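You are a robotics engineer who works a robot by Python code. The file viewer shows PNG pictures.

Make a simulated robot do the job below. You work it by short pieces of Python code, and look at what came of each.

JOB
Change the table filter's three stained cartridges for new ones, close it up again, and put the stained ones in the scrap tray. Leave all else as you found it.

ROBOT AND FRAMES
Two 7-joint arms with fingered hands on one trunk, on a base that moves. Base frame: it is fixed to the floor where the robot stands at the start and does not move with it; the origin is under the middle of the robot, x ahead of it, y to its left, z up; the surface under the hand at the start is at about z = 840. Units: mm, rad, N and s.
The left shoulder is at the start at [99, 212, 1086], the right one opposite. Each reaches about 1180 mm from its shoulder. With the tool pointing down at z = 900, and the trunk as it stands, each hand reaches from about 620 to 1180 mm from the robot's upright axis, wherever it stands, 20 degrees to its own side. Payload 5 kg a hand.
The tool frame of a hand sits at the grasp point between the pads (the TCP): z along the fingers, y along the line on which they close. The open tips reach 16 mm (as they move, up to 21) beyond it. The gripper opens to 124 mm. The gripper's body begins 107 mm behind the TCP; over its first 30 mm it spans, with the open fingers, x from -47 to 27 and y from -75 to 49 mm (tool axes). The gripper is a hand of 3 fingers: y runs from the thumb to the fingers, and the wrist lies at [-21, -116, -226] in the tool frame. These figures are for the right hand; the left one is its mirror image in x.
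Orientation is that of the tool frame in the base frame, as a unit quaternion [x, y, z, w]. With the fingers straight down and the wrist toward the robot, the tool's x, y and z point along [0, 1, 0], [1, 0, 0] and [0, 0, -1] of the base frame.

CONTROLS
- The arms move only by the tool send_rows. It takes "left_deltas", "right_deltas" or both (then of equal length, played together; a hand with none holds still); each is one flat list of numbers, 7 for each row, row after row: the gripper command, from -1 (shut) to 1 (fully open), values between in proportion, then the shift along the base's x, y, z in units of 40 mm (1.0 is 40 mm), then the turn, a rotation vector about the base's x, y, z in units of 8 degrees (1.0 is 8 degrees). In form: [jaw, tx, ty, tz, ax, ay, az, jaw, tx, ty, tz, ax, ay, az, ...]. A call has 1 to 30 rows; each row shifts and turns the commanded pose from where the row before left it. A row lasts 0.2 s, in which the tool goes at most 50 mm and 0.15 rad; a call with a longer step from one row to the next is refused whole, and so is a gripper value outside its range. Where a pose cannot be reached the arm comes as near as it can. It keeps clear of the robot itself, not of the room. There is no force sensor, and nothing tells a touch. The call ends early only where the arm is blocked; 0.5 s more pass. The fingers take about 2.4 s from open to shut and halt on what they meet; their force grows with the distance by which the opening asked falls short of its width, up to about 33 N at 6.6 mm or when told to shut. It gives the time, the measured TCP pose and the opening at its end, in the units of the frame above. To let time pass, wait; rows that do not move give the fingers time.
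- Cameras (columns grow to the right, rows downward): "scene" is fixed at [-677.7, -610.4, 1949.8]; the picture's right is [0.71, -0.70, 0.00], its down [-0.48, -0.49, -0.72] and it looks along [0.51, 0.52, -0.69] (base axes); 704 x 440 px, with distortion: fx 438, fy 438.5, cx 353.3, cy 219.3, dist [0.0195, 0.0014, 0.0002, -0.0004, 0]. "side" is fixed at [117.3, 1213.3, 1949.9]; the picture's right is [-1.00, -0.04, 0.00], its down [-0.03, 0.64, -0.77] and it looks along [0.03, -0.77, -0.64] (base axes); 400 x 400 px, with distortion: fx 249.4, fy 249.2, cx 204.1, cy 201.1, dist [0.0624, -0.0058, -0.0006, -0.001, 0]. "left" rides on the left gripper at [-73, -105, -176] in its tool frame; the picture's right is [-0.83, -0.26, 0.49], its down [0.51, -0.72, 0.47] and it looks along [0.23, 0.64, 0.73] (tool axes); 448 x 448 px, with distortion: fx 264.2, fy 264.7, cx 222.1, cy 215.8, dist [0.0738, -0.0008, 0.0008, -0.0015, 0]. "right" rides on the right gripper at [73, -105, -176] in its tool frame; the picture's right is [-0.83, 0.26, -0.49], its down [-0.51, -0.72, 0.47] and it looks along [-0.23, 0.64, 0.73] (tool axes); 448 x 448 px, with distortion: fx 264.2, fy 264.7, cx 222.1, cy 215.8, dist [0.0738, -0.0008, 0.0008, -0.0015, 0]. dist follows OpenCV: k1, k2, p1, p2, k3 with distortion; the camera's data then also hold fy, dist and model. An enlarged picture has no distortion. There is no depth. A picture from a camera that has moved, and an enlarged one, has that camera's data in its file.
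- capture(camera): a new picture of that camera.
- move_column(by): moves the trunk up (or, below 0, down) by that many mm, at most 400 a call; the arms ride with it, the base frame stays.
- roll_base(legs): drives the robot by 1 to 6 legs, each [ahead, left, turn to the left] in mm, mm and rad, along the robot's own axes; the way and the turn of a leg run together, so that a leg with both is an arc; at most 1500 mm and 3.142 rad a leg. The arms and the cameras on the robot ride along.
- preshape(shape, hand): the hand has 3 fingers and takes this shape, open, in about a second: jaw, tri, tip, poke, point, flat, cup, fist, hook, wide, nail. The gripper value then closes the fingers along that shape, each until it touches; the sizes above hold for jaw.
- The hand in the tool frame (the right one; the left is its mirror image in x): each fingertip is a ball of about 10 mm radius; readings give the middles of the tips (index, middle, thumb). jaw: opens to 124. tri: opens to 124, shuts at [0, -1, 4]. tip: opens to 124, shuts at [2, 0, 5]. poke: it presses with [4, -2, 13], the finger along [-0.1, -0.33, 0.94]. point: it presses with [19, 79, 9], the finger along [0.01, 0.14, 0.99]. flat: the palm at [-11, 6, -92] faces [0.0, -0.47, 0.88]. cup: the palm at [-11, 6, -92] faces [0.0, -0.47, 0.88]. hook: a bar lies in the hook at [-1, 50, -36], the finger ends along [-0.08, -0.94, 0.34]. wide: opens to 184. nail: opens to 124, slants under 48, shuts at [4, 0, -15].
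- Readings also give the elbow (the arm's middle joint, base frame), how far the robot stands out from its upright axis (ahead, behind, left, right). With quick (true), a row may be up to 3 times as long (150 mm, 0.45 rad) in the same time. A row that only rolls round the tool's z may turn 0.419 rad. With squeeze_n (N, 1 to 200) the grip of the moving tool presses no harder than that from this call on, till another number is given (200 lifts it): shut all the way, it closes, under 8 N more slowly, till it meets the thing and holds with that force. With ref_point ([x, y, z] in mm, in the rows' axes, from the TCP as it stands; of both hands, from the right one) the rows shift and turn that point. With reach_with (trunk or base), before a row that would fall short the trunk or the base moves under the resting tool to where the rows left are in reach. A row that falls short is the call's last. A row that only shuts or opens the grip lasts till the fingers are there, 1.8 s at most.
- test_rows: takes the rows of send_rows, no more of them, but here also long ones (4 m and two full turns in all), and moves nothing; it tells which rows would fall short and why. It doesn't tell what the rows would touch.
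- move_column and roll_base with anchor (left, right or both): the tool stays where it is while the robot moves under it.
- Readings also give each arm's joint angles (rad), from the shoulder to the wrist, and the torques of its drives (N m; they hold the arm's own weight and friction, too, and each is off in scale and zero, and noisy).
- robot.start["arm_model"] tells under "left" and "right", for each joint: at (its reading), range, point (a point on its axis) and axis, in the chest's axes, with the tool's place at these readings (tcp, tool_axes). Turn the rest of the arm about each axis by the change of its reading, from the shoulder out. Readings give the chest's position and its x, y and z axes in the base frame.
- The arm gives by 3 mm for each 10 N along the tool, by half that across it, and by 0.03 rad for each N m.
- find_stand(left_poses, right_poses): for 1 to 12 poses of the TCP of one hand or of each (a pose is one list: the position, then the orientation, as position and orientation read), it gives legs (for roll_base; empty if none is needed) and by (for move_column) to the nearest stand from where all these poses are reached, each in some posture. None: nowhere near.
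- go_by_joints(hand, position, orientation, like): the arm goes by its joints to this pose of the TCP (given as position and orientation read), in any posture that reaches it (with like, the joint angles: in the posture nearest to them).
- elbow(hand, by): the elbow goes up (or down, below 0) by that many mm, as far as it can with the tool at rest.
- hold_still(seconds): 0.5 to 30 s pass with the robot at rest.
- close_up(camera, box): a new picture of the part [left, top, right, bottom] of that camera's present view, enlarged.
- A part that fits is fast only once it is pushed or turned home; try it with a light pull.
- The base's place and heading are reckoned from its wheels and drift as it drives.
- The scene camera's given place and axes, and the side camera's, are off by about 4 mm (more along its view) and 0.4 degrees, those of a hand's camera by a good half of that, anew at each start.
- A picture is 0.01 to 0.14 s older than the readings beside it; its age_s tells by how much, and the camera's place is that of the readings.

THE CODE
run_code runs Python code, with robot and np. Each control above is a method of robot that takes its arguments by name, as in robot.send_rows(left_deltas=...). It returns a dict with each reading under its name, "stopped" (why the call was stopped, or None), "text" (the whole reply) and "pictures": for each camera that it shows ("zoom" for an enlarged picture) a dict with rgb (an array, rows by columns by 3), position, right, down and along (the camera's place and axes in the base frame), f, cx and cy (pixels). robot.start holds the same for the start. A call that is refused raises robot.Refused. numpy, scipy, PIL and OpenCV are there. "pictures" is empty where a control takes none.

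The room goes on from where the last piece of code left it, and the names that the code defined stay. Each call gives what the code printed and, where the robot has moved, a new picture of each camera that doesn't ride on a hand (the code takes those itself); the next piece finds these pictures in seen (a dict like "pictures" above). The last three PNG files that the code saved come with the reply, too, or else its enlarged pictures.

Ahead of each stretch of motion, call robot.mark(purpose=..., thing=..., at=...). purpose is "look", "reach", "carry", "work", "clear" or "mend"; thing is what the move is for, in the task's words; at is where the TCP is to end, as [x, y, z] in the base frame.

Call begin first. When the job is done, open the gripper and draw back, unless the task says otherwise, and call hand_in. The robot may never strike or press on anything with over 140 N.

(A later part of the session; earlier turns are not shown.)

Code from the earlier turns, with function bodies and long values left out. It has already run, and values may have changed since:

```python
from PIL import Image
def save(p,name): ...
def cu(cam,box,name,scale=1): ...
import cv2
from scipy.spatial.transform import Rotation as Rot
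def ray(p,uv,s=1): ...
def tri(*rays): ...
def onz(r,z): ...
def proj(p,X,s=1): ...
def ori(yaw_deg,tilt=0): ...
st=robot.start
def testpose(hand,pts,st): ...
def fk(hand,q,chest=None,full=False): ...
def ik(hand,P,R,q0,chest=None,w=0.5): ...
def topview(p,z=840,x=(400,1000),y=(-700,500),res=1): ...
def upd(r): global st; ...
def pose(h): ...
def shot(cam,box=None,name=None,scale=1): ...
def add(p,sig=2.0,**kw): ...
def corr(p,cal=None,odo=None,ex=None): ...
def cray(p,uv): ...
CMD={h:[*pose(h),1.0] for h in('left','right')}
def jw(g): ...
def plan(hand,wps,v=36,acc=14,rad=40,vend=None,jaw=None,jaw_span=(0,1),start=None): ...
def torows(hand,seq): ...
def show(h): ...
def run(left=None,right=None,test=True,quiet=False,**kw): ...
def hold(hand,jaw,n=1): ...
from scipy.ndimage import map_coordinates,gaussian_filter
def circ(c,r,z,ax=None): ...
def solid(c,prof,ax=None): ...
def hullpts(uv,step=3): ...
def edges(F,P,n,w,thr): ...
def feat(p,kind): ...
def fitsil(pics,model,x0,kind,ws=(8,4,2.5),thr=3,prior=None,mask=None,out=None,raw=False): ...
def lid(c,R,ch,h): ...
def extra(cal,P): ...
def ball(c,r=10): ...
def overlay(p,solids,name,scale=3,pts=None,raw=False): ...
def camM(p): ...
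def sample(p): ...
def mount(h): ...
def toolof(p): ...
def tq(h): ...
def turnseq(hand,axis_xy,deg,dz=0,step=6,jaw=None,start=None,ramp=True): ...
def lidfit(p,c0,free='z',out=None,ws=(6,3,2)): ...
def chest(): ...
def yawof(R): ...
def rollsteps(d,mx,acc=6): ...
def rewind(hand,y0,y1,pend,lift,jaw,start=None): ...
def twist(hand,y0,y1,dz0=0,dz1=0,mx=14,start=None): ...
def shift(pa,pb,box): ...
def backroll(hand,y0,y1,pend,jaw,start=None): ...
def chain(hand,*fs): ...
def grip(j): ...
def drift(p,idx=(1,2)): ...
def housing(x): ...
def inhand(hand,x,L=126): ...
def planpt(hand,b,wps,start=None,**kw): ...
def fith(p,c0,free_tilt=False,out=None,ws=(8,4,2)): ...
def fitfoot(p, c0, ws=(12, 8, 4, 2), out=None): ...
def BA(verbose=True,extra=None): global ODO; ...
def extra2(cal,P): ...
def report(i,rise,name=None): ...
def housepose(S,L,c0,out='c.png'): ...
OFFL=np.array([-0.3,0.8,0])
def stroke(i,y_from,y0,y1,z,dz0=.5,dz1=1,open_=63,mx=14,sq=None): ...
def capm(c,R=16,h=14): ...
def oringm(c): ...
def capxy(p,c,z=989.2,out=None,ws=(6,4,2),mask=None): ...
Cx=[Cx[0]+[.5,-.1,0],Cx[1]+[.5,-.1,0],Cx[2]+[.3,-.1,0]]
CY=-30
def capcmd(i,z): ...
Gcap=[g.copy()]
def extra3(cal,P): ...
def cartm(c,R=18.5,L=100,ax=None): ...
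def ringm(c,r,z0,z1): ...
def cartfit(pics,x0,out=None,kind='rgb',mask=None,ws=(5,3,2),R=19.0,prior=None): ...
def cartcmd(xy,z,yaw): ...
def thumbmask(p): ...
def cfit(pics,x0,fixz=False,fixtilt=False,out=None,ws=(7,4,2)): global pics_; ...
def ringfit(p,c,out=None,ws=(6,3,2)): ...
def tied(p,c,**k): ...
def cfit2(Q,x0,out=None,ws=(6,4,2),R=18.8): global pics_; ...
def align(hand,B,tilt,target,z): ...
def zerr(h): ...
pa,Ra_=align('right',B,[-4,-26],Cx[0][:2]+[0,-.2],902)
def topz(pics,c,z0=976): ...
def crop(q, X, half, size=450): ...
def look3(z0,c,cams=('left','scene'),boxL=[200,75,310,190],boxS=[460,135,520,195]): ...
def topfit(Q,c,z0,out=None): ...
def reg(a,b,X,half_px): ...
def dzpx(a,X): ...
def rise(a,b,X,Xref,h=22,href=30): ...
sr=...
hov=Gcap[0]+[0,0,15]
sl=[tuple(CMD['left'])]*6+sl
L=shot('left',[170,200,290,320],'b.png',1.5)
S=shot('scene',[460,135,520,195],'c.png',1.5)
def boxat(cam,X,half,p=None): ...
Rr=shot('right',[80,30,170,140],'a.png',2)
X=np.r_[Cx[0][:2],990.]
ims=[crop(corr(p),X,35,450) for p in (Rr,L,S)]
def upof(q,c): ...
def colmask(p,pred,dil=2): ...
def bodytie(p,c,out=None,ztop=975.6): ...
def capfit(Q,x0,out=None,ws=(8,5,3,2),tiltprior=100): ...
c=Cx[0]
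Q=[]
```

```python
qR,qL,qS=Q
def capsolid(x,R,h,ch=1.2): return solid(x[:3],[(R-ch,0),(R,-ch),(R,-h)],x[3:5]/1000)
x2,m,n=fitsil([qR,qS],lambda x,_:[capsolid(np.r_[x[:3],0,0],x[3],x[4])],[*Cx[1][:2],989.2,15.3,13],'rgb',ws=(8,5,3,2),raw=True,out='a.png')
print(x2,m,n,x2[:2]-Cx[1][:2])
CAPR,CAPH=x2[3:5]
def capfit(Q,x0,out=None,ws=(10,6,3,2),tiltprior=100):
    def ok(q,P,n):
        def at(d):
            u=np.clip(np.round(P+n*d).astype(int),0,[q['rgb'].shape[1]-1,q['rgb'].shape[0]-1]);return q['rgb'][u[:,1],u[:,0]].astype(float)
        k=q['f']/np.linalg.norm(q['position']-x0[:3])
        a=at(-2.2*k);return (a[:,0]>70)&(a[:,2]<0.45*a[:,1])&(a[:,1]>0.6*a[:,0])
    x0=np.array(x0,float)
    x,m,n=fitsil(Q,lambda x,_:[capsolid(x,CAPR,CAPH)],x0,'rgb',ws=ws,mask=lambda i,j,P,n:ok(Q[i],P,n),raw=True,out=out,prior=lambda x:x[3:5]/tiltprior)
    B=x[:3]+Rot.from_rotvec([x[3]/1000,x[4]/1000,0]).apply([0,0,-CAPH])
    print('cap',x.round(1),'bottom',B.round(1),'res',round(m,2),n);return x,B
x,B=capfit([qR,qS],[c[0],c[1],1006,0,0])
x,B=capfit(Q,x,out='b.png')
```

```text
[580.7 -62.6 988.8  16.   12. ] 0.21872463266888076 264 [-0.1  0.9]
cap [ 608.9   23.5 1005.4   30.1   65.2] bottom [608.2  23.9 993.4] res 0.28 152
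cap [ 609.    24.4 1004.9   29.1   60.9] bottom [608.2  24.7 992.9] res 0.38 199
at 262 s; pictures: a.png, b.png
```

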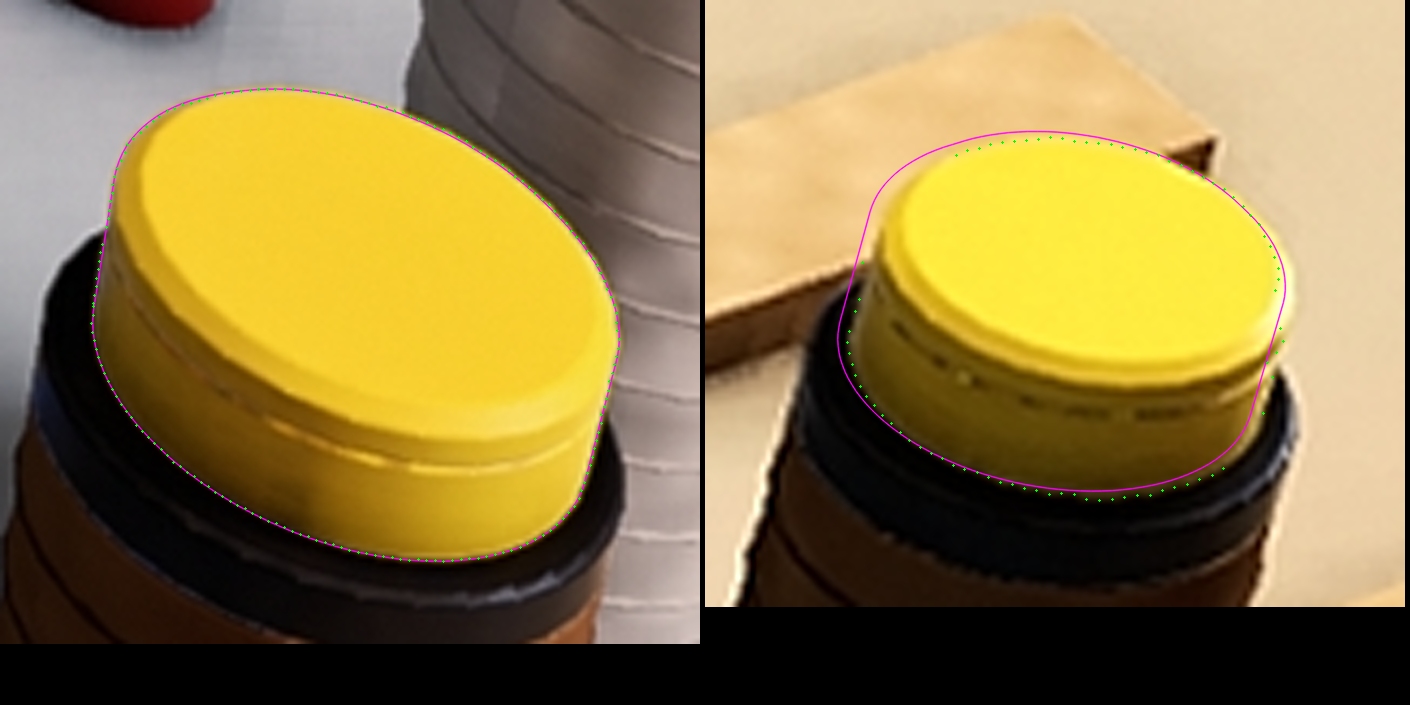

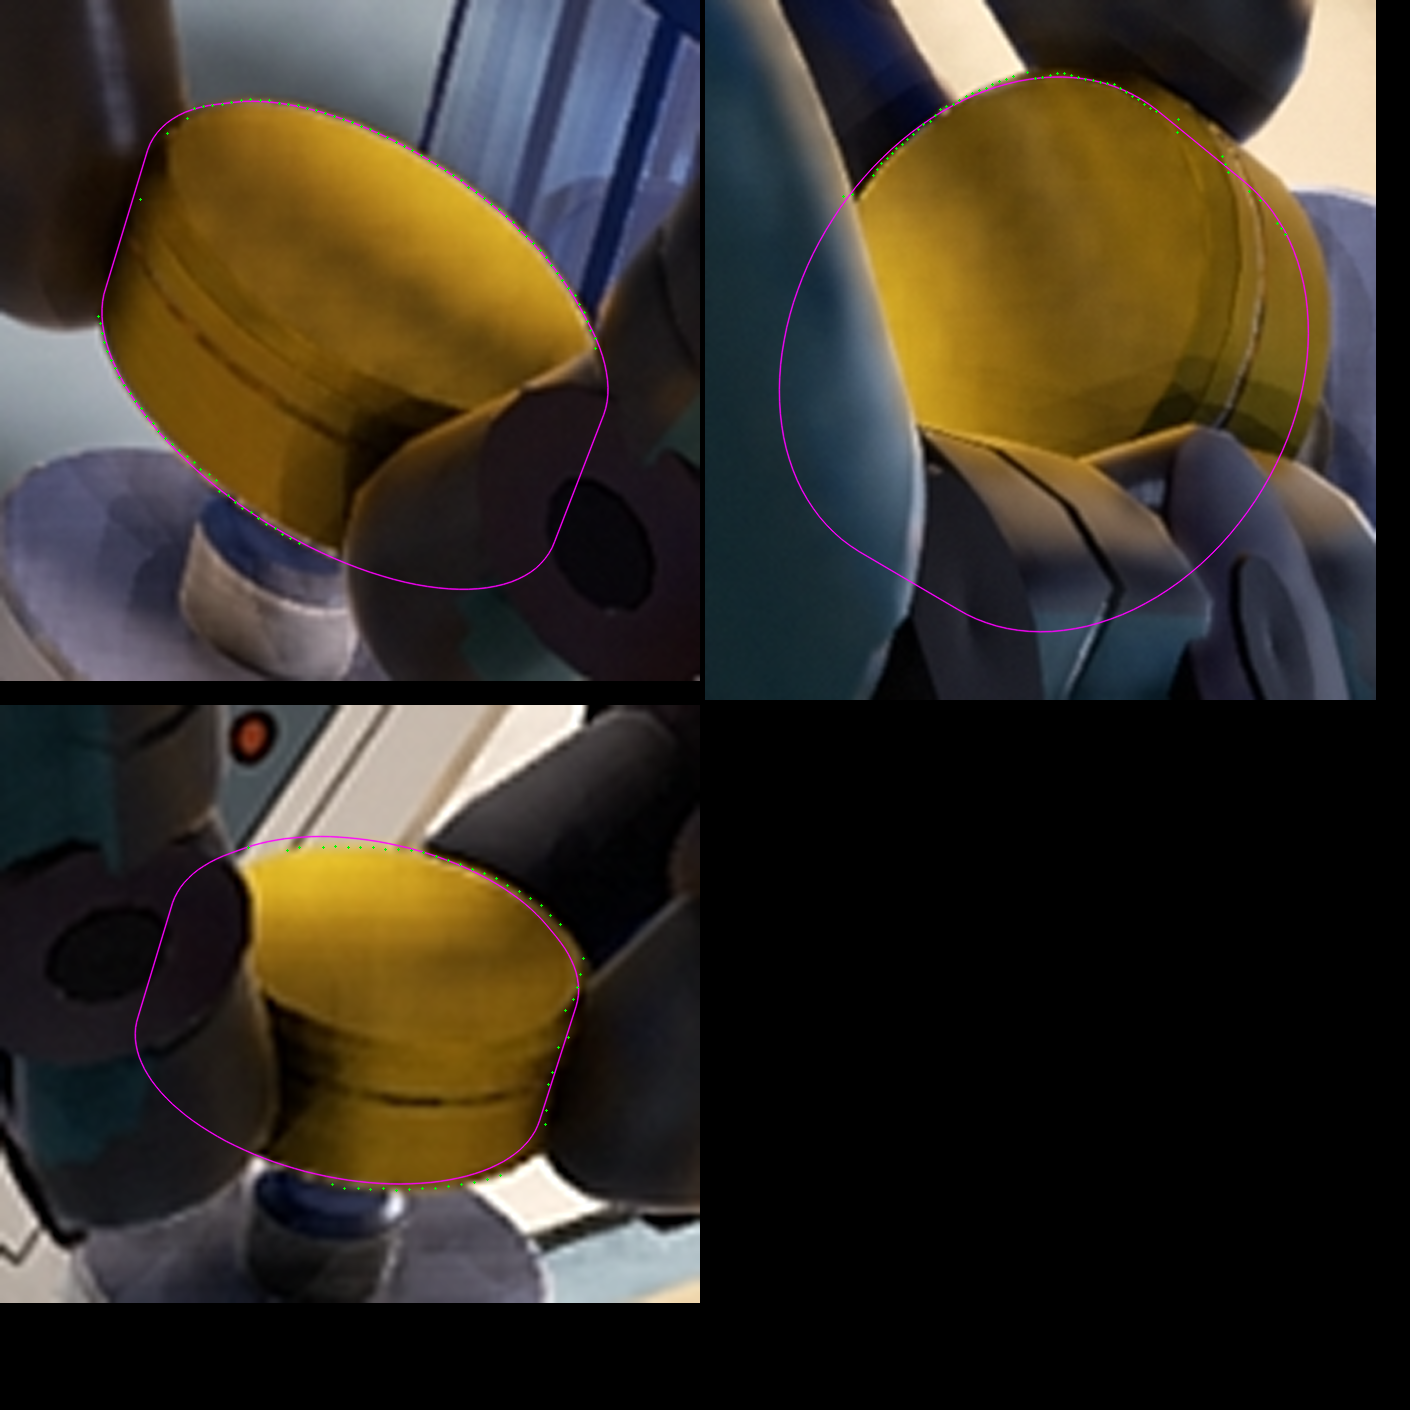

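```python
def tieall(ps,c):
    Q=[]
    for p in ps:
        x=ringfit(p,c);q=corr(p);q['position']=q['position']+np.r_[c[:2]-x,0];Q.append(q)
    return Q
Qt=tieall([Rr,L,S],c)
x,B=capfit(Qt,[608,22.5,1005.5,30,60],out='a.png',ws=(12,8,5,3))
def draw(Q,X,half,curves,size=460,name='b.png'):
    ims=[]
    for q in Q:
        d=X-q['position'];dist=np.linalg.norm(d);d/=dist;r=np.cross(d,[0,0,1.]);r/=np.linalg.norm(r);dn=np.cross(d,r)
        g=(np.arange(size)-size/2+.5)/size*2*half;U,V=np.meshgrid(g,g)
        uv=proj(q,X+U.ravel()[:,None]*r+V.ravel()[:,None]*dn).reshape(size,size,2).astype(np.float32)
        im=cv2.remap(q['rgb'],uv[...,0],uv[...,1],cv2.INTER_CUBIC)
        for Cv in curves:
            w=Cv-q['position'];w=w/(w@d)[:,None]*dist;a=np.c_[w@r,w@dn]/(2*half)*size+size/2-.5
            for pnt in a[::2]: cv2.circle(im,(int(round(pnt[0]*8)),int(round(pnt[1]*8))),6,(255,0,255),-1,cv2.LINE_AA,3)
        ims.append(im)
    Image.fromarray(np.hstack(ims)).save(name)
t=np.r_[c[:2]+[-.8,-.3],975.7]
draw(Qt,np.r_[c[:2],988],30,[circ(t,18.8,-1,None),circ(t,5.5,0,None),circ(x[:3],16,-12,x[3:5]/1000),circ(x[:3],16,-1.2,x[3:5]/1000)])
```

```text
cap [ 608.5   22.9 1005.4   28.6   68.8] bottom [607.7  23.3 993.5] res 0.33 251
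at 262 s; pictures: a.png, b.png
```

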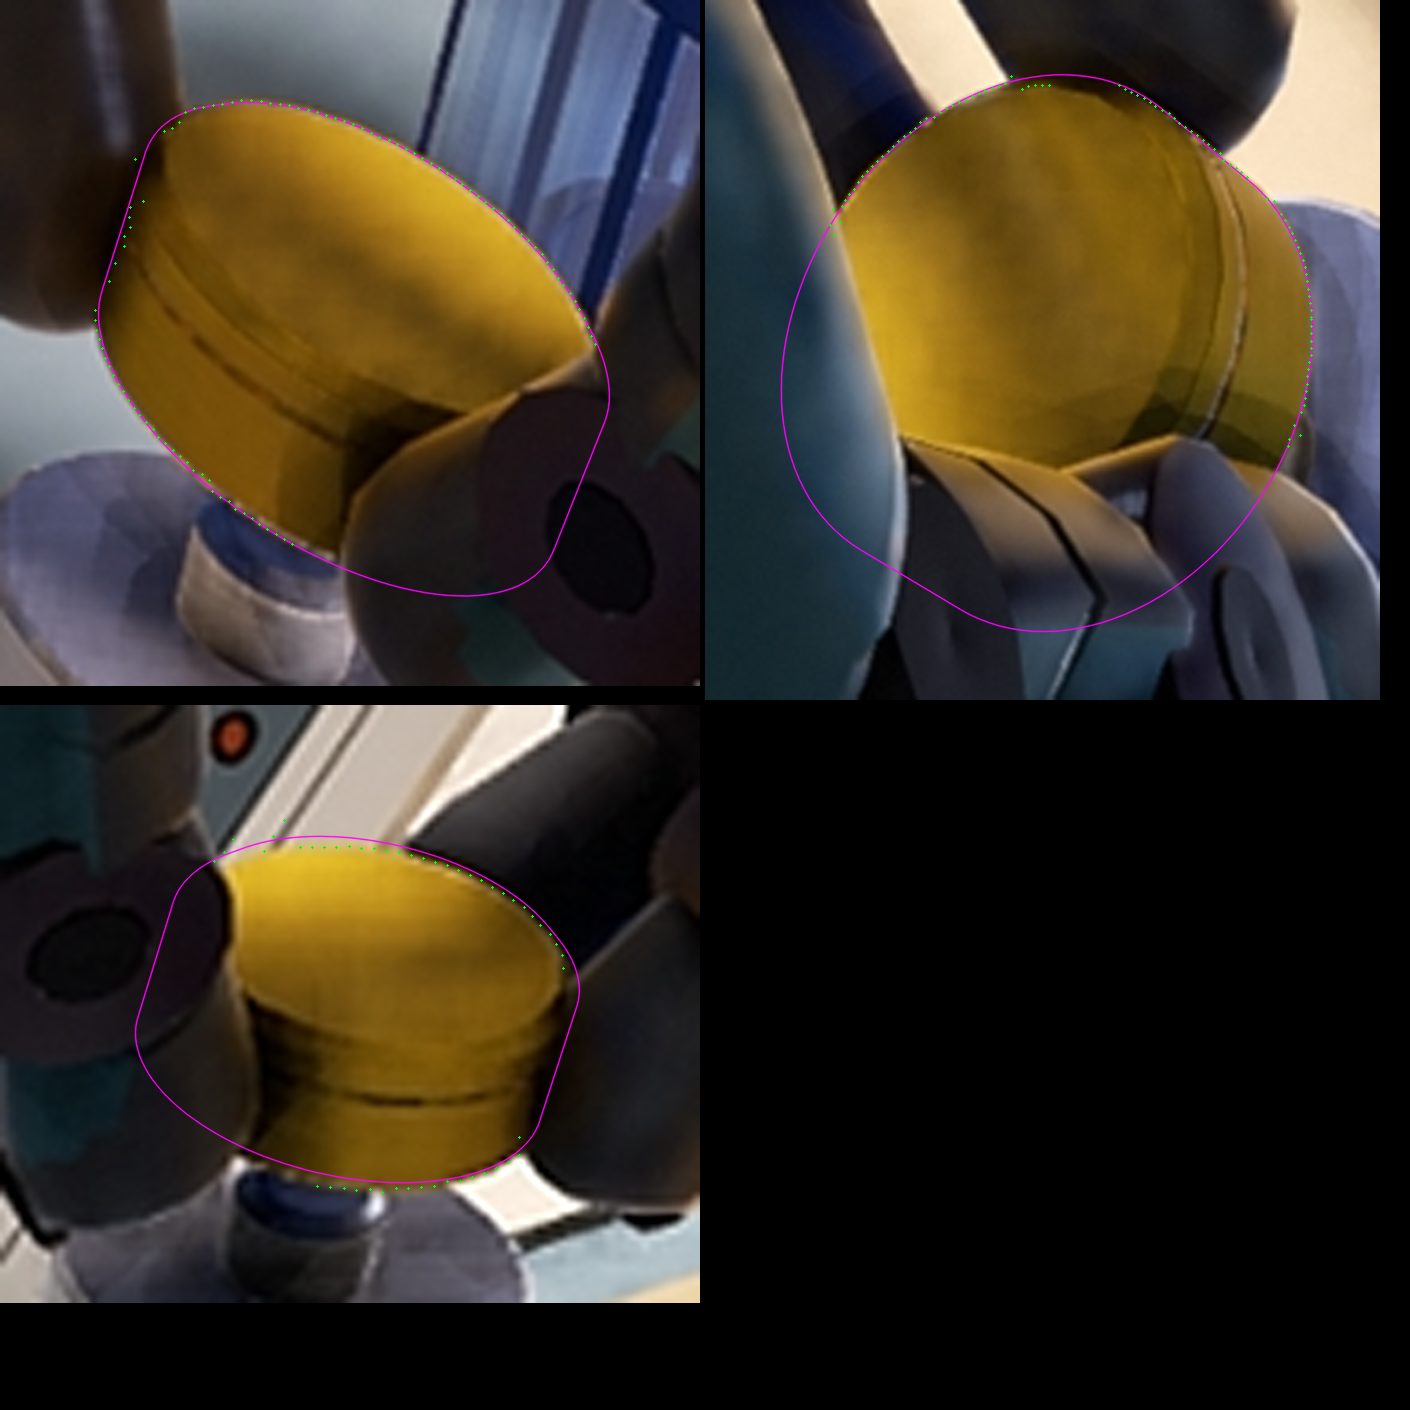

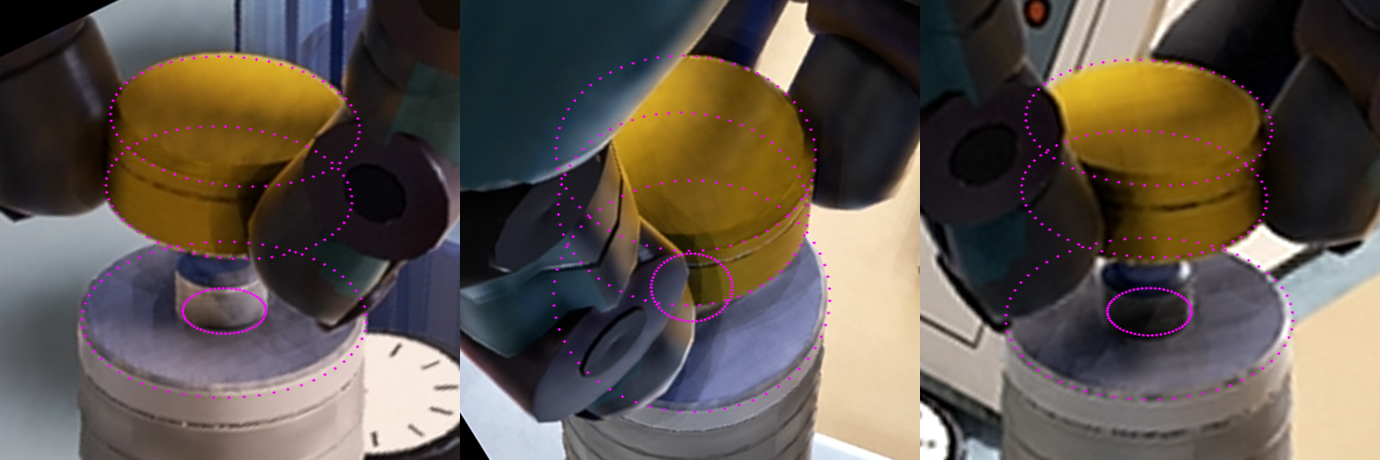

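```python
pa,Ra=align('left',B,x[3:5]*0.9,np.array([606.8,22.1]),976.7)
print(pa,(Ra*ori(CY).inv()).as_rotvec()*1000)
robot.mark(purpose='carry',thing='yellow cap 1 onto the new white cartridge',at=list(map(float,pa)))
run(left=plan('left',[(pa+[0,0,10],Ra),(pa,Ra,4)],v=8,acc=5,rad=1))
BR=[80,30,170,140];BLc=[170,200,290,320];BS=[460,135,520,195]
def capview(c,x0,BR=BR,BS=BS,half=30,fit=True):
    ps=[shot('right',BR),shot('left',BLc),shot('scene',BS)];Qt=tieall(ps,c)
    x,B=capfit(Qt,x0,ws=(12,8,5,3))
    draw(Qt,np.r_[c[:2],983],half,[circ(x[:3],16,-12,x[3:5]/1000),circ(x[:3],16,-1.2,x[3:5]/1000)])
    return ps,Qt,x,B
ps0,Qt,x,B=capview(c,[606.8,22.1,989,0,0])
```

```text
[601.9  19.7 989. ] [-25.7 -61.9   0. ]
left t 264.0 pos [603.1  20.3 991.8] err [1.2 0.6 2.8] rot err mrad [ 1.3 -7.7 -3.3] gap 24.3 tips [[-8.7, 19.5, 5.4], [16.0, 20.4, 3.8], [-0.6, -21.6, 3.4]] 
   q [2.426, 0.618, -1.553, 2.025, 1.211, -1.192, 0.983] tq [39.22, -5.89, 16.86, -0.78, 0.51, 1.38, -0.15] elbow [390.7, 532.1, 1179.6]
cap [606.3  21.2 992.6  20.4 -31.3] bottom [606.6  21.5 980.6] res 0.32 244
at 264 s; pictures: scene, side, b.png
```

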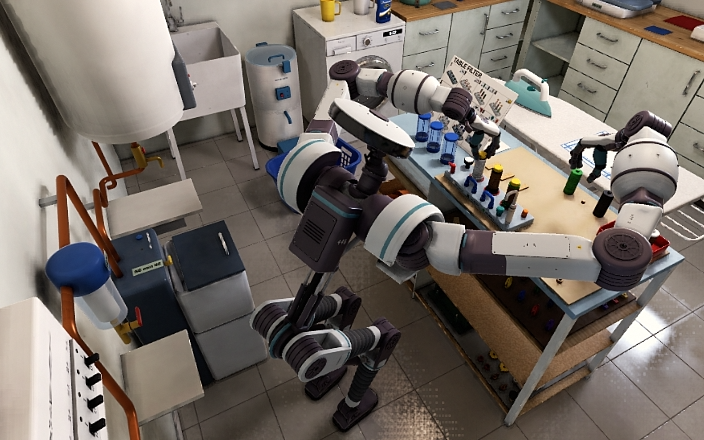

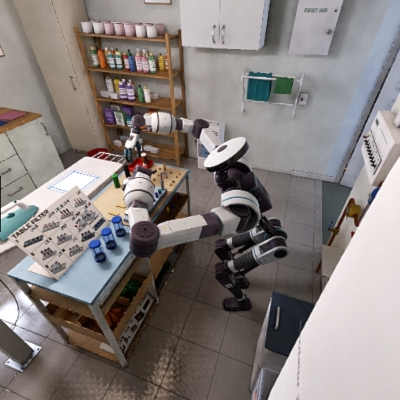

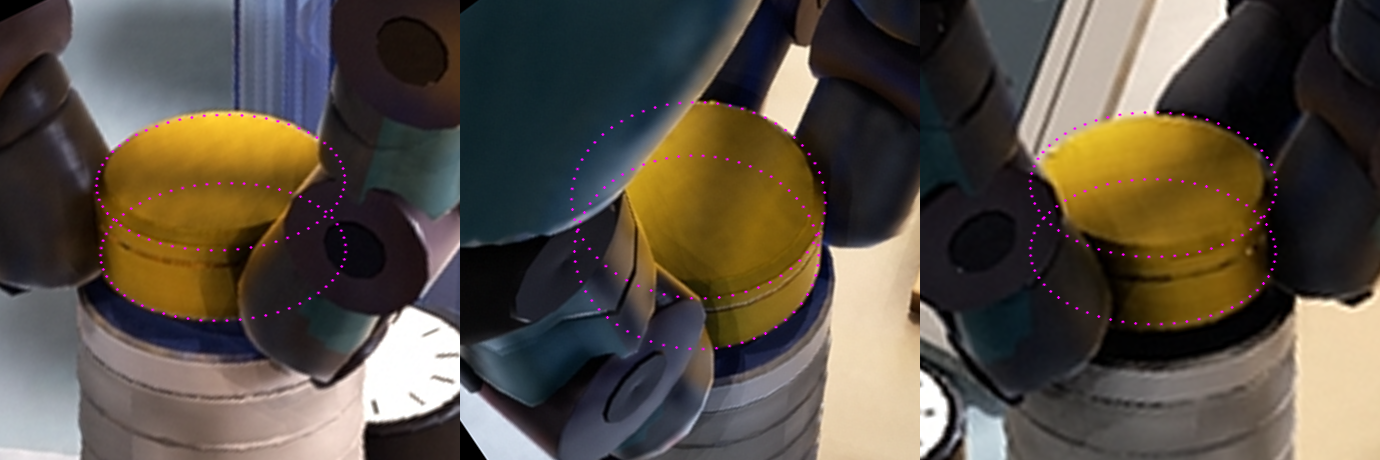

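```python
robot.mark(purpose='work',thing='yellow cap 1: press home',at=[float(pa[0]),float(pa[1]),989.])
s=plan('left',[(pa+[0,0,-7],Ra)],v=4,acc=4)
run(left=s+[s[-1]])
ps1,Qt,x,B=capview(c,[606.5,21.5,990,0,0])
```

```text
left t 265.0 pos [602.2  19.8 991. ] err [0.3 0.1 9. ] rot err mrad [ -4.4 -17.9  -3.3] gap 25.2 tips [[-7.5, 20.0, 3.8], [16.0, 21.7, 2.2], [-0.6, -21.6, 3.4]] 
   q [2.419, 0.621, -1.553, 2.032, 1.194, -1.189, 0.99] tq [32.31, -4.62, 9.68, -0.26, 1.69, 0.3, -0.43] elbow [392.3, 532.4, 1176.7]
cap [606.   18.9 989.3 365.7 -81.9] bottom [607.   23.2 978.1] res 0.79 179
at 265 s; pictures: scene, side, b.png
```

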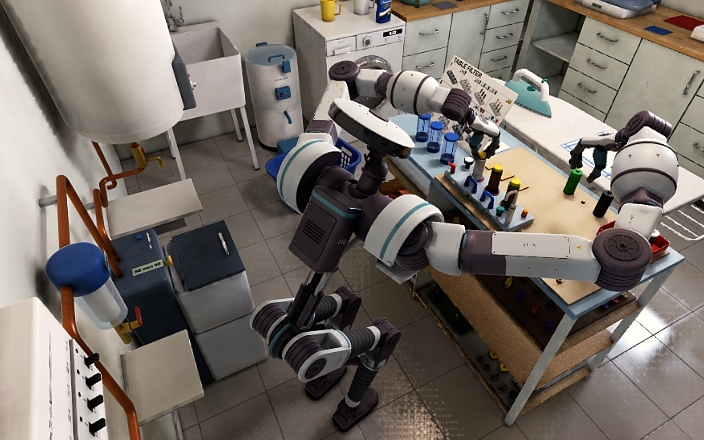

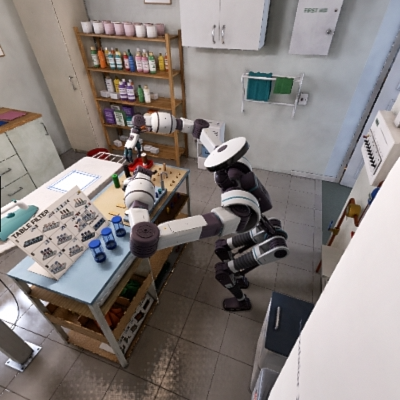

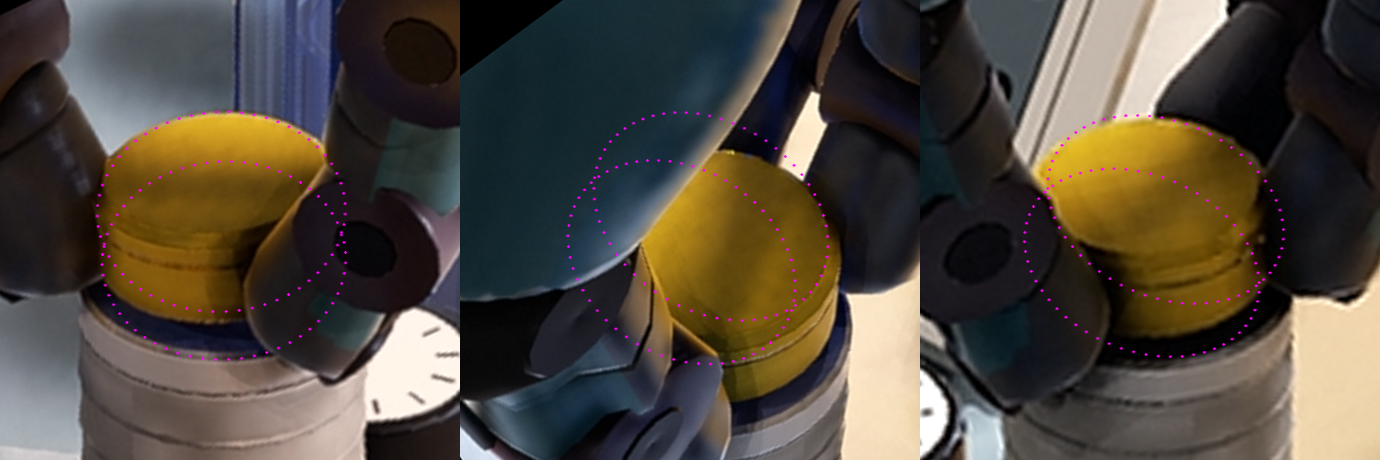

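```python
Rz=shot('right',[90,30,160,100])
Sz=shot('scene',[468,138,498,168])
Lz=shot('left',[170,200,290,320])
X=np.r_[c[:2],983]
ims=[crop(corr(p),X,32,690) for p in (Rz,Sz)]
Image.fromarray(np.hstack(ims)).save('a.png')
Image.fromarray(Lz['rgb']).resize((896,896),Image.BICUBIC).save('b.png')
sd=shot('side',boxat('side',X,12),'c.png',2)
```

```text
at 265 s; pictures: a.png, b.png, c.png
```

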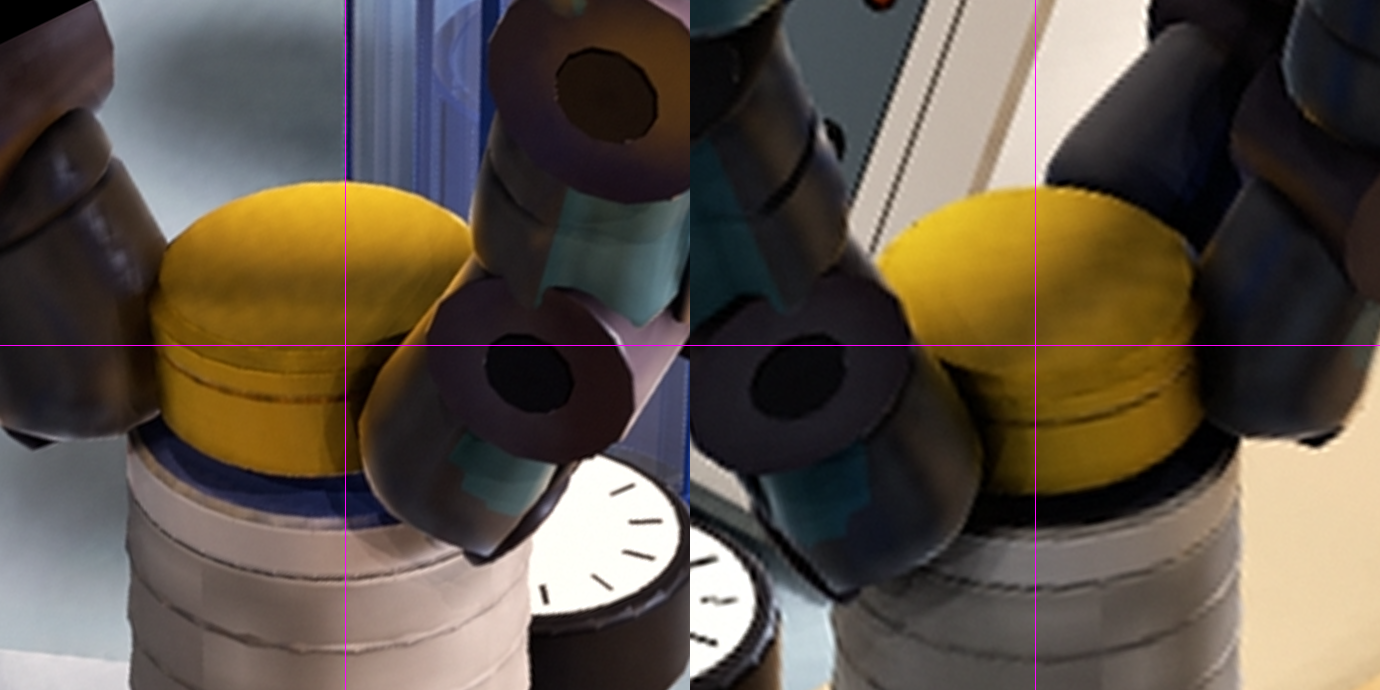

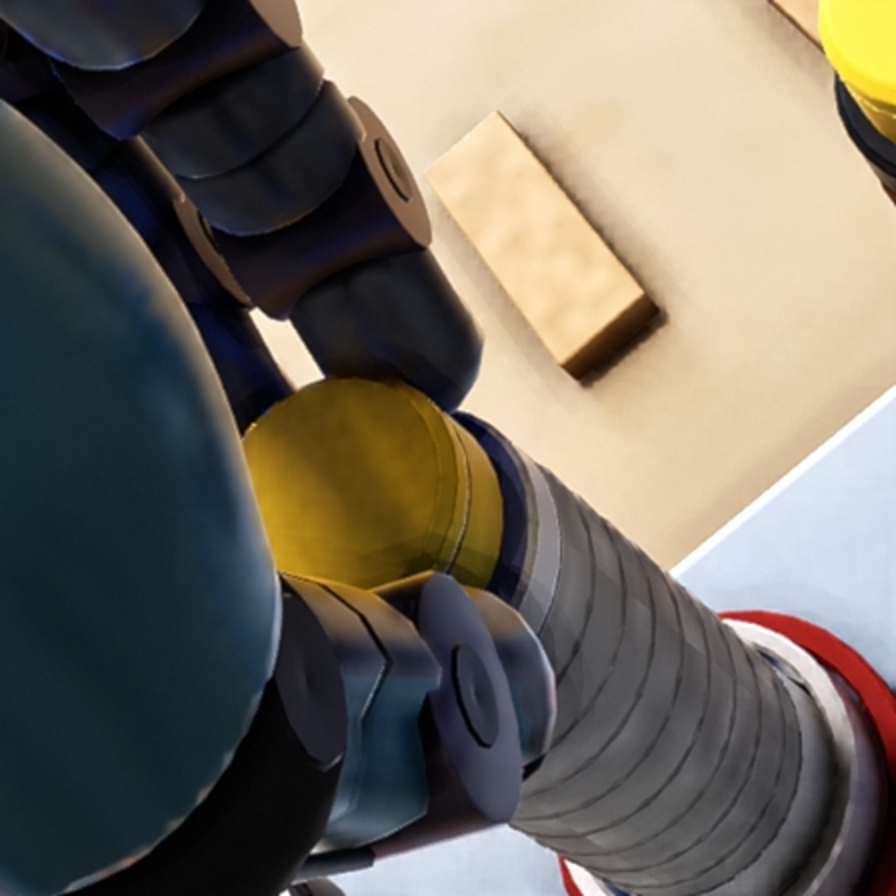

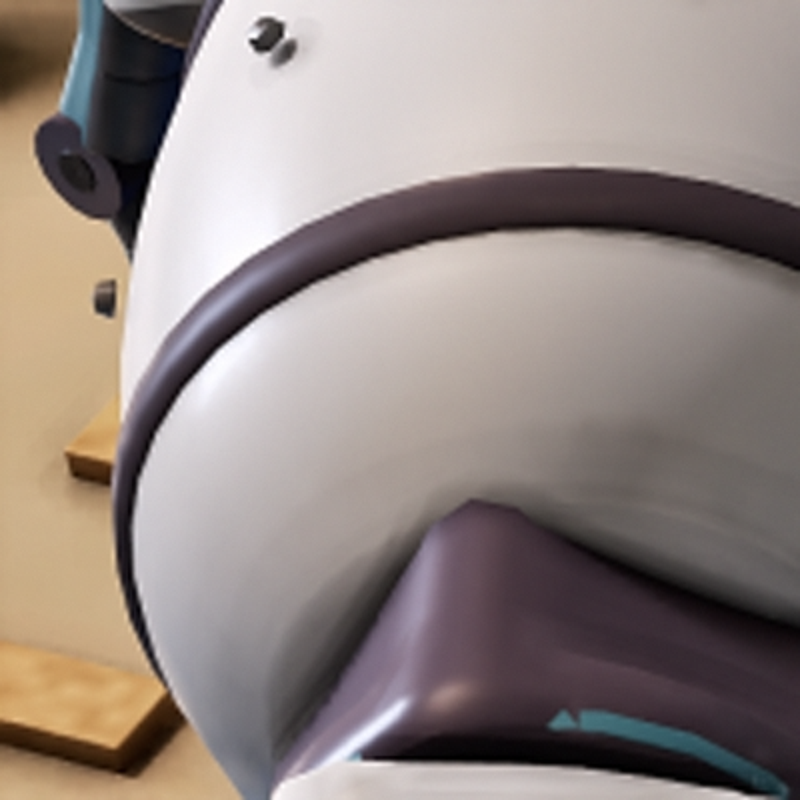

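```python
robot.mark(purpose='work',thing='yellow cap 1: let go to press it from above',at=[604.,20.,1016.])
Rp=ori(CY)
ptop=np.r_[c[:2]+[-1,-.4],0]-Rp.apply([-3.5,-0.5,0])-OFFL;ptop[2]=1018
print(ptop)
s=chain('left',lambda c_:plan('left',[(pa+[0,0,2.5],Ra)],v=8,acc=8,start=c_),grip(jw(42)))
run(left=s)
ps=[shot('right',BR),shot('scene',BS)];Qt=tieall(ps,c)
x,B=capfit(Qt,[606.5,21.5,991,0,0],ws=(12,8,5,3))
draw(Qt,np.r_[c[:2],983],30,[circ(x[:3],16,-12,x[3:5]/1000),circ(x[:3],16,-1.2,x[3:5]/1000)],size=600)
```

```text
[ 609.2   24.  1018. ]
left t 266.8 pos [601.8  19.3 989.7] err [-0.1 -0.4 -1.8] rot err mrad [ 1.8 -0.5 -3.4] gap 42.1 tips [[-8.1, 29.4, 5.2], [15.9, 31.9, 4.2], [-0.3, -32.7, 3.1]] 
   q [2.419, 0.618, -1.548, 2.021, 1.215, -1.196, 0.979] tq [43.27, -4.56, 17.72, -3.32, -0.39, 1.58, -0.19] elbow [394.3, 532.1, 1178.0]
cap [606.5  21.9 988.8  60.  -19.9] bottom [606.7  22.6 976.8] res 0.48 176
at 267 s; pictures: scene, side, b.png
```

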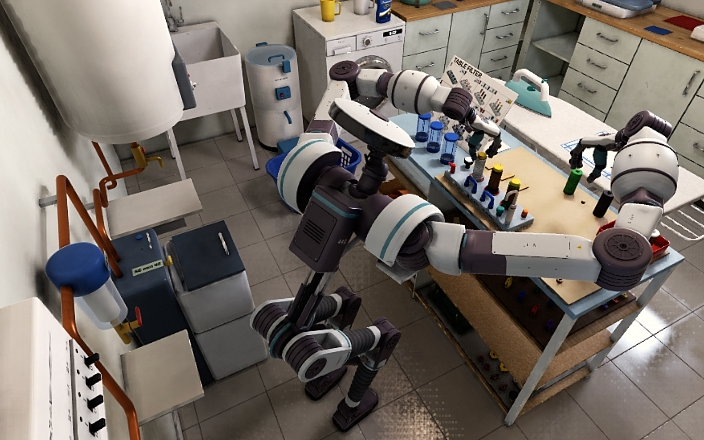

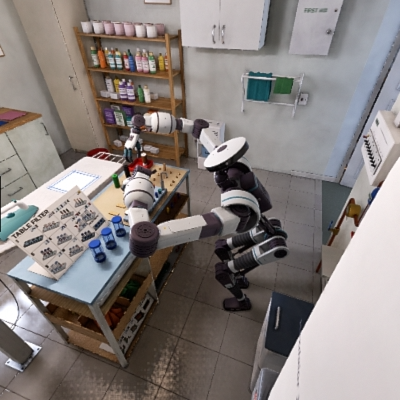

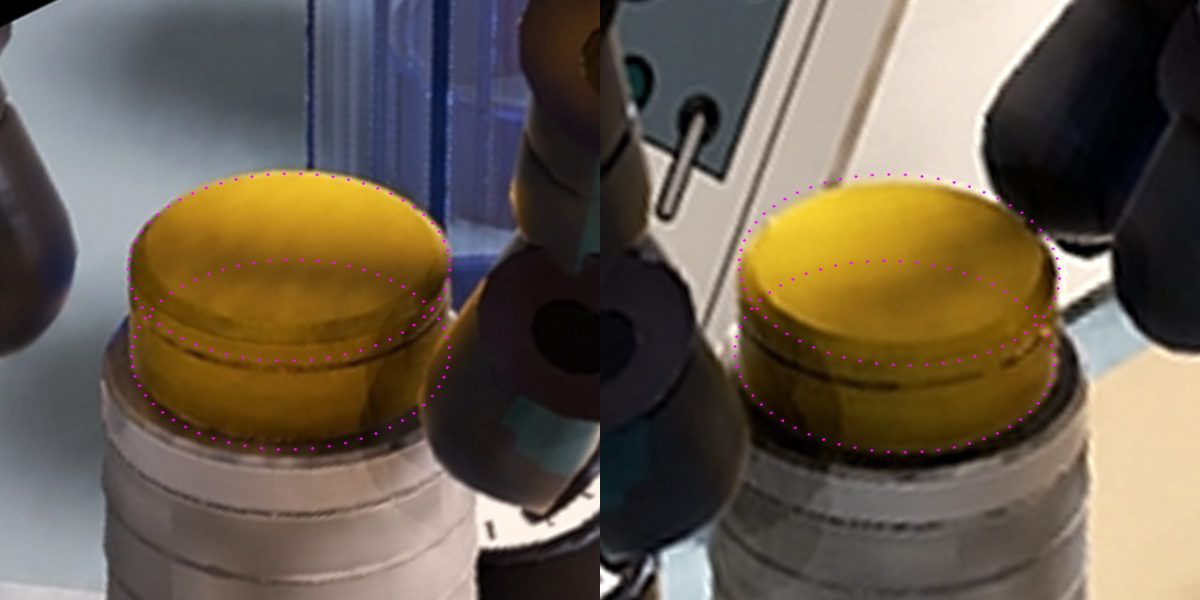

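```python
x2,m,n=fitsil(Qt,lambda x,_:[capsolid(np.r_[x[:3],0,0],16,12)],[*Cx[1][:2],989],'rgb',ws=(8,5,3,2),raw=True);print('cap2 in same cams',x2)
x1,m,n=fitsil(Qt,lambda x,_:[capsolid(np.r_[x[:3],0,0],16,12)],[*Cx[0][:2],989],'rgb',ws=(8,5,3,2),raw=True);print('cap1',x1)
g=capcmd(1,993.3);print(g,capcmd(0,991),Gcap[0])
robot.mark(purpose='reach',thing='yellow cap 2',at=list(map(float,g)))
p,R,j=CMD['left']
s=plan('left',[(np.r_[p[:2],1022],ori(CY)),(np.r_[g[:2],1022],ori(CY)),(g,ori(CY),12)],v=24,acc=10,rad=14,jaw=jw(46),jaw_span=(.2,1))
run(left=s)
c=Cx[1]
BR2=boxat('right',np.r_[c[:2],940],55);BS2=[467,146,527,206]
ps=[shot('right',BR2,'a.png',1.5),shot('left',BLc,'c.png',1.5),shot('scene',BS2)]
Qt=[corr(p) for p in ps]
P_,R_=pose('left');tips=P_+R_.apply(np.array(st['left_fingertips']))
draw(Qt,np.r_[c[:2],983],45,[circ(np.r_[c[:2],988.8],16,-12,None),circ(np.r_[c[:2],988.8],16,-1.2,None)])
print(R_.inv().apply(np.r_[c[:2],988.8]-P_))
```

```text
cap2 in same cams [580.2 -63.5 989.3]
cap1 [606.6  22.1 989.3]
[579.1 -66.  993.3] [605.9  20.  991. ] [603.5  20.5 991. ]
left t 269.2 pos [579.  -65.4 993.2] err [-0.1  0.6 -0.1] rot err mrad [ 2.  -3.5 -1.7] gap 46.4 tips [[-7.2, 31.2, 4.5], [16.8, 31.2, 3.7], [0.1, -33.4, 2.5]] 
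   q [2.457, 0.429, -1.559, 1.941, 1.267, -1.255, 1.072] tq [44.22, -4.28, 17.95, -4.24, -0.44, 1.63, -0.13] elbow [429.8, 451.3, 1197.3]
[2.5 0.7 4.4]
at 269 s; pictures: scene, side, a.png, c.png, b.png
```

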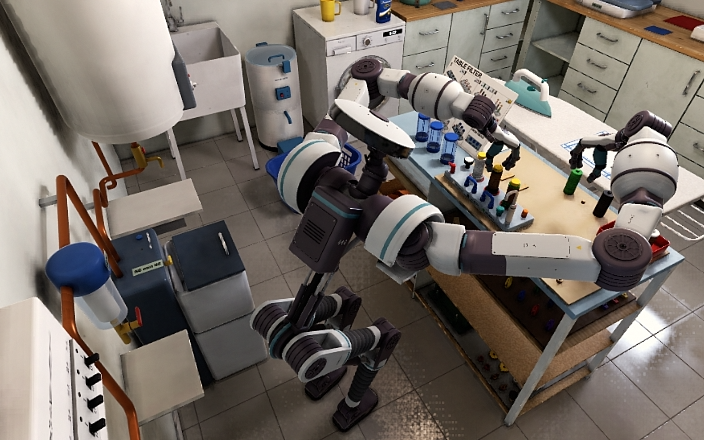

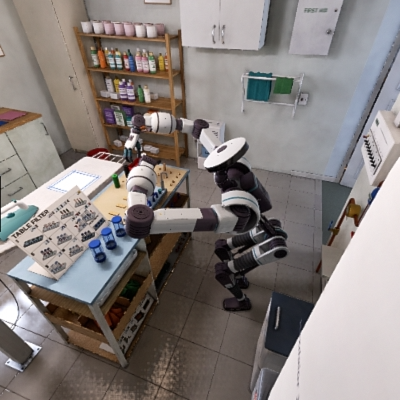

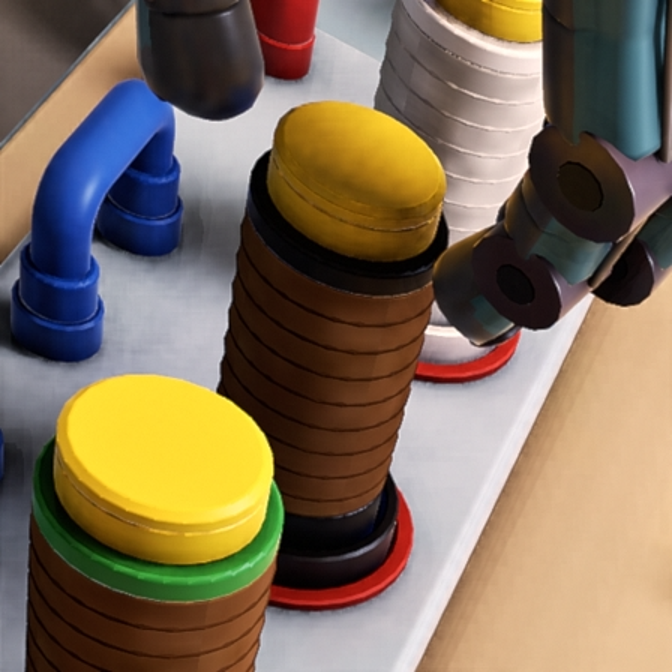

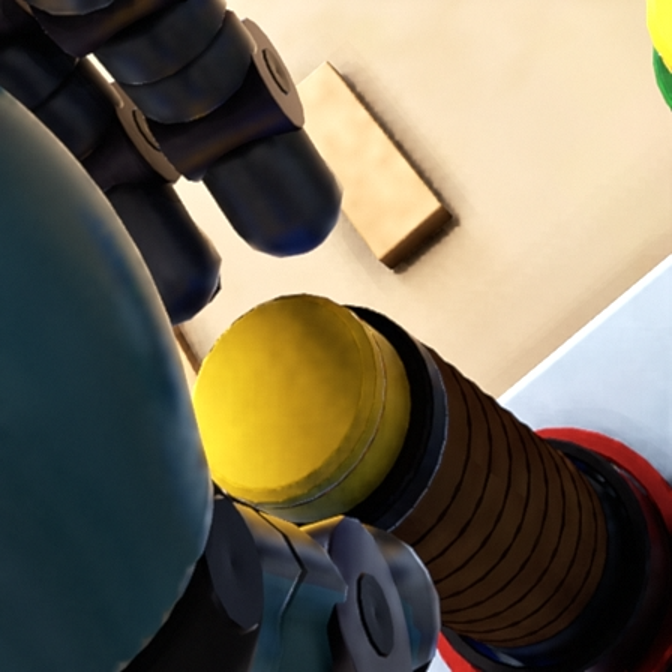

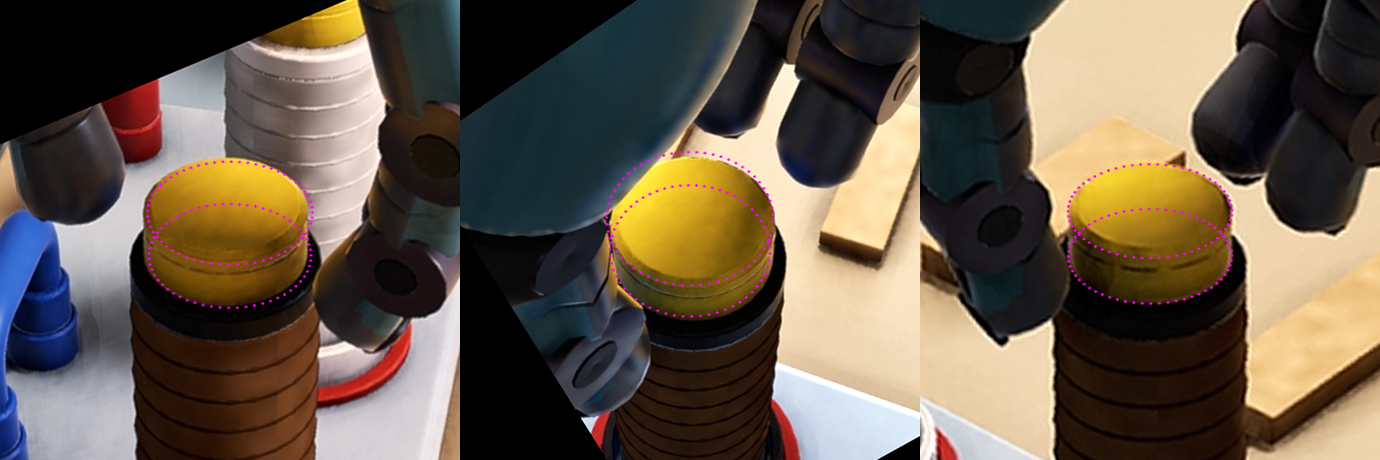

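```python
g=g+np.r_[(ori(CY).apply([-1.8,-0.5,0]))[:2],-2.0];Gcap[1]=g.copy();print(g)
robot.mark(purpose='work',thing='yellow cap 2: take off',at=list(map(float,g+[0,0,20])))
run(left=chain('left',lambda c_:[(g,ori(CY),c_[2])],grip(-1),grip(-1)),squeeze_n=14)
BR2z=boxat('right',np.r_[c[:2],975],38)
Ra_=shot('right',BR2z,'a.png',1.5)
run(left=[(g+[0,0,2],ori(CY),-1)]*2)
Rb_=shot('right',BR2z,'b.png',1.5)
qq=corr(Ra_);toR=(qq['position']-np.r_[c[:2],980]);toR[2]=0;toR/=np.linalg.norm(toR)
Xcap=np.r_[c[:2],984]+toR*16;Xbody=np.r_[c[:2],955]+toR*18
def edge_shift(a,b,X,half=10,w=12):
    """vertical shift (mm) of the pattern about X, 1-D along the vertical"""
    out=[]
    for p in (a,b):
        q=corr(a);d=X-q['position'];r=np.cross(d,[0,0,1.]);r/=np.linalg.norm(r)
        zs=np.arange(-half-6,half+6.01,.05);us=np.linspace(-w/2,w/2,15)
        uv=proj(q,(X+zs[:,None,None]*[0,0,1.]+us[None,:,None]*r).reshape(-1,3)).reshape(len(zs),len(us),2).astype(np.float32)
        im=cv2.remap(p['rgb'].astype(np.float32),uv[...,0],uv[...,1],cv2.INTER_CUBIC).mean(1)
        out.append(np.gradient(gaussian_filter(im,(4,0)),axis=0))
    A,Bb=out;n=120;sc=[np.sum(A[n:-n]*Bb[n+k:len(A)-n+k]) for k in range(-n,n+1)]
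    return (np.argmax(sc)-n)*.05
print('cap top edge',edge_shift(Ra_,Rb_,np.r_[c[:2],988.8]-toR*15,4,8),'body',edge_shift(Ra_,Rb_,np.r_[c[:2],969]+toR*18,3))
```

```text
Traceback (most recent call last):
  File "code95", line 1, in <module>
    g=g+np.r_[(ori(CY).apply([-1.8,-0.5,0]))[:2],-2.0];Gcap[1]=g.copy();print(g)
                                                       ~~~~^^^
IndexError: list assignment index out of range
at 269 s; pictures: none, as the robot has not moved
```

```python
Gcap=list(Gcap)+[None]*(3-len(Gcap));Gcap[1]=g.copy();print(g)
assert abs(g[2]-991.3)<.01
def edge_shift(a,b,X,half=10,w=12):
    """vertical shift (mm) of the pattern about X, 1-D along the vertical"""
    out=[]
    for p in (a,b):
        q=corr(a);d=X-q['position'];r=np.cross(d,[0,0,1.]);r/=np.linalg.norm(r)
        zs=np.arange(-half-6,half+6.01,.05);us=np.linspace(-w/2,w/2,15)
        uv=proj(q,(X+zs[:,None,None]*[0,0,1.]+us[None,:,None]*r).reshape(-1,3)).reshape(len(zs),len(us),2).astype(np.float32)
        im=cv2.remap(p['rgb'].astype(np.float32),uv[...,0],uv[...,1],cv2.INTER_CUBIC).mean(1)
        out.append(np.gradient(gaussian_filter(im,(4,0)),axis=0))
    A,Bb=out;n=120;sc=[np.sum(A[n:-n]*Bb[n+k:len(A)-n+k]) for k in range(-n,n+1)]
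    return round((np.argmax(sc)-n)*.05,2)
BR2z=boxat('right',np.r_[c[:2],975],38)
R0_=shot('right',BR2z)
robot.mark(purpose='work',thing='yellow cap 2: take off',at=list(map(float,g+[0,0,20])))
run(left=chain('left',lambda c_:[(g,ori(CY),c_[2])],grip(-1)),squeeze_n=14)
Ra_=shot('right',BR2z,'a.png',1.5)
run(left=[(g+[0,0,2],ori(CY),-1)]*2)
Rb_=shot('right',BR2z,'b.png',1.5)
qq=corr(Ra_);toR=(qq['position']-np.r_[c[:2],980]);toR[2]=0;toR/=np.linalg.norm(toR)
for a_,b_ in ((R0_,Ra_),(R0_,Rb_)):
    print('cap far edge',edge_shift(a_,b_,np.r_[c[:2],988.8]-toR*15,4,8),'cap near',edge_shift(a_,b_,np.r_[c[:2],977]+toR*16,3,8),'body',edge_shift(a_,b_,np.r_[c[:2],969]+toR*18,3))
```

```text
[577.7 -67.3 991.3]
left t 270.9 pos [578.5 -66.9 990.8] err [ 0.8  0.4 -0.5] rot err mrad [ 2.  -3.5 -1.7] gap 27.3 tips [[-8.7, 22.0, 4.3], [16.3, 22.6, 4.8], [-0.6, -22.5, 2.6]] 
   q [2.456, 0.428, -1.56, 1.944, 1.264, -1.257, 1.077] tq [42.85, -2.5, 17.6, -2.33, -0.4, 1.57, -0.34] elbow [433.4, 450.0, 1196.4]
left t 271.4 pos [577.7 -67.  993.1] err [-0.   0.3 -0.2] rot err mrad [ 2.  -3.5 -1.7] gap 24.8 tips [[-7.9, 20.9, 5.3], [16.3, 22.6, 4.8], [-0.6, -22.5, 2.6]] 
   q [2.457, 0.428, -1.559, 1.943, 1.267, -1.258, 1.075] tq [44.08, -3.41, 19.29, -3.69, -0.45, 1.38, -0.16] elbow [431.1, 451.3, 1196.7]
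cap far edge 0.45 cap near 0.8 body 0.15
cap far edge 2.85 cap near 2.4 body 0.2
at 271 s; pictures: scene, side, a.png, b.png
```

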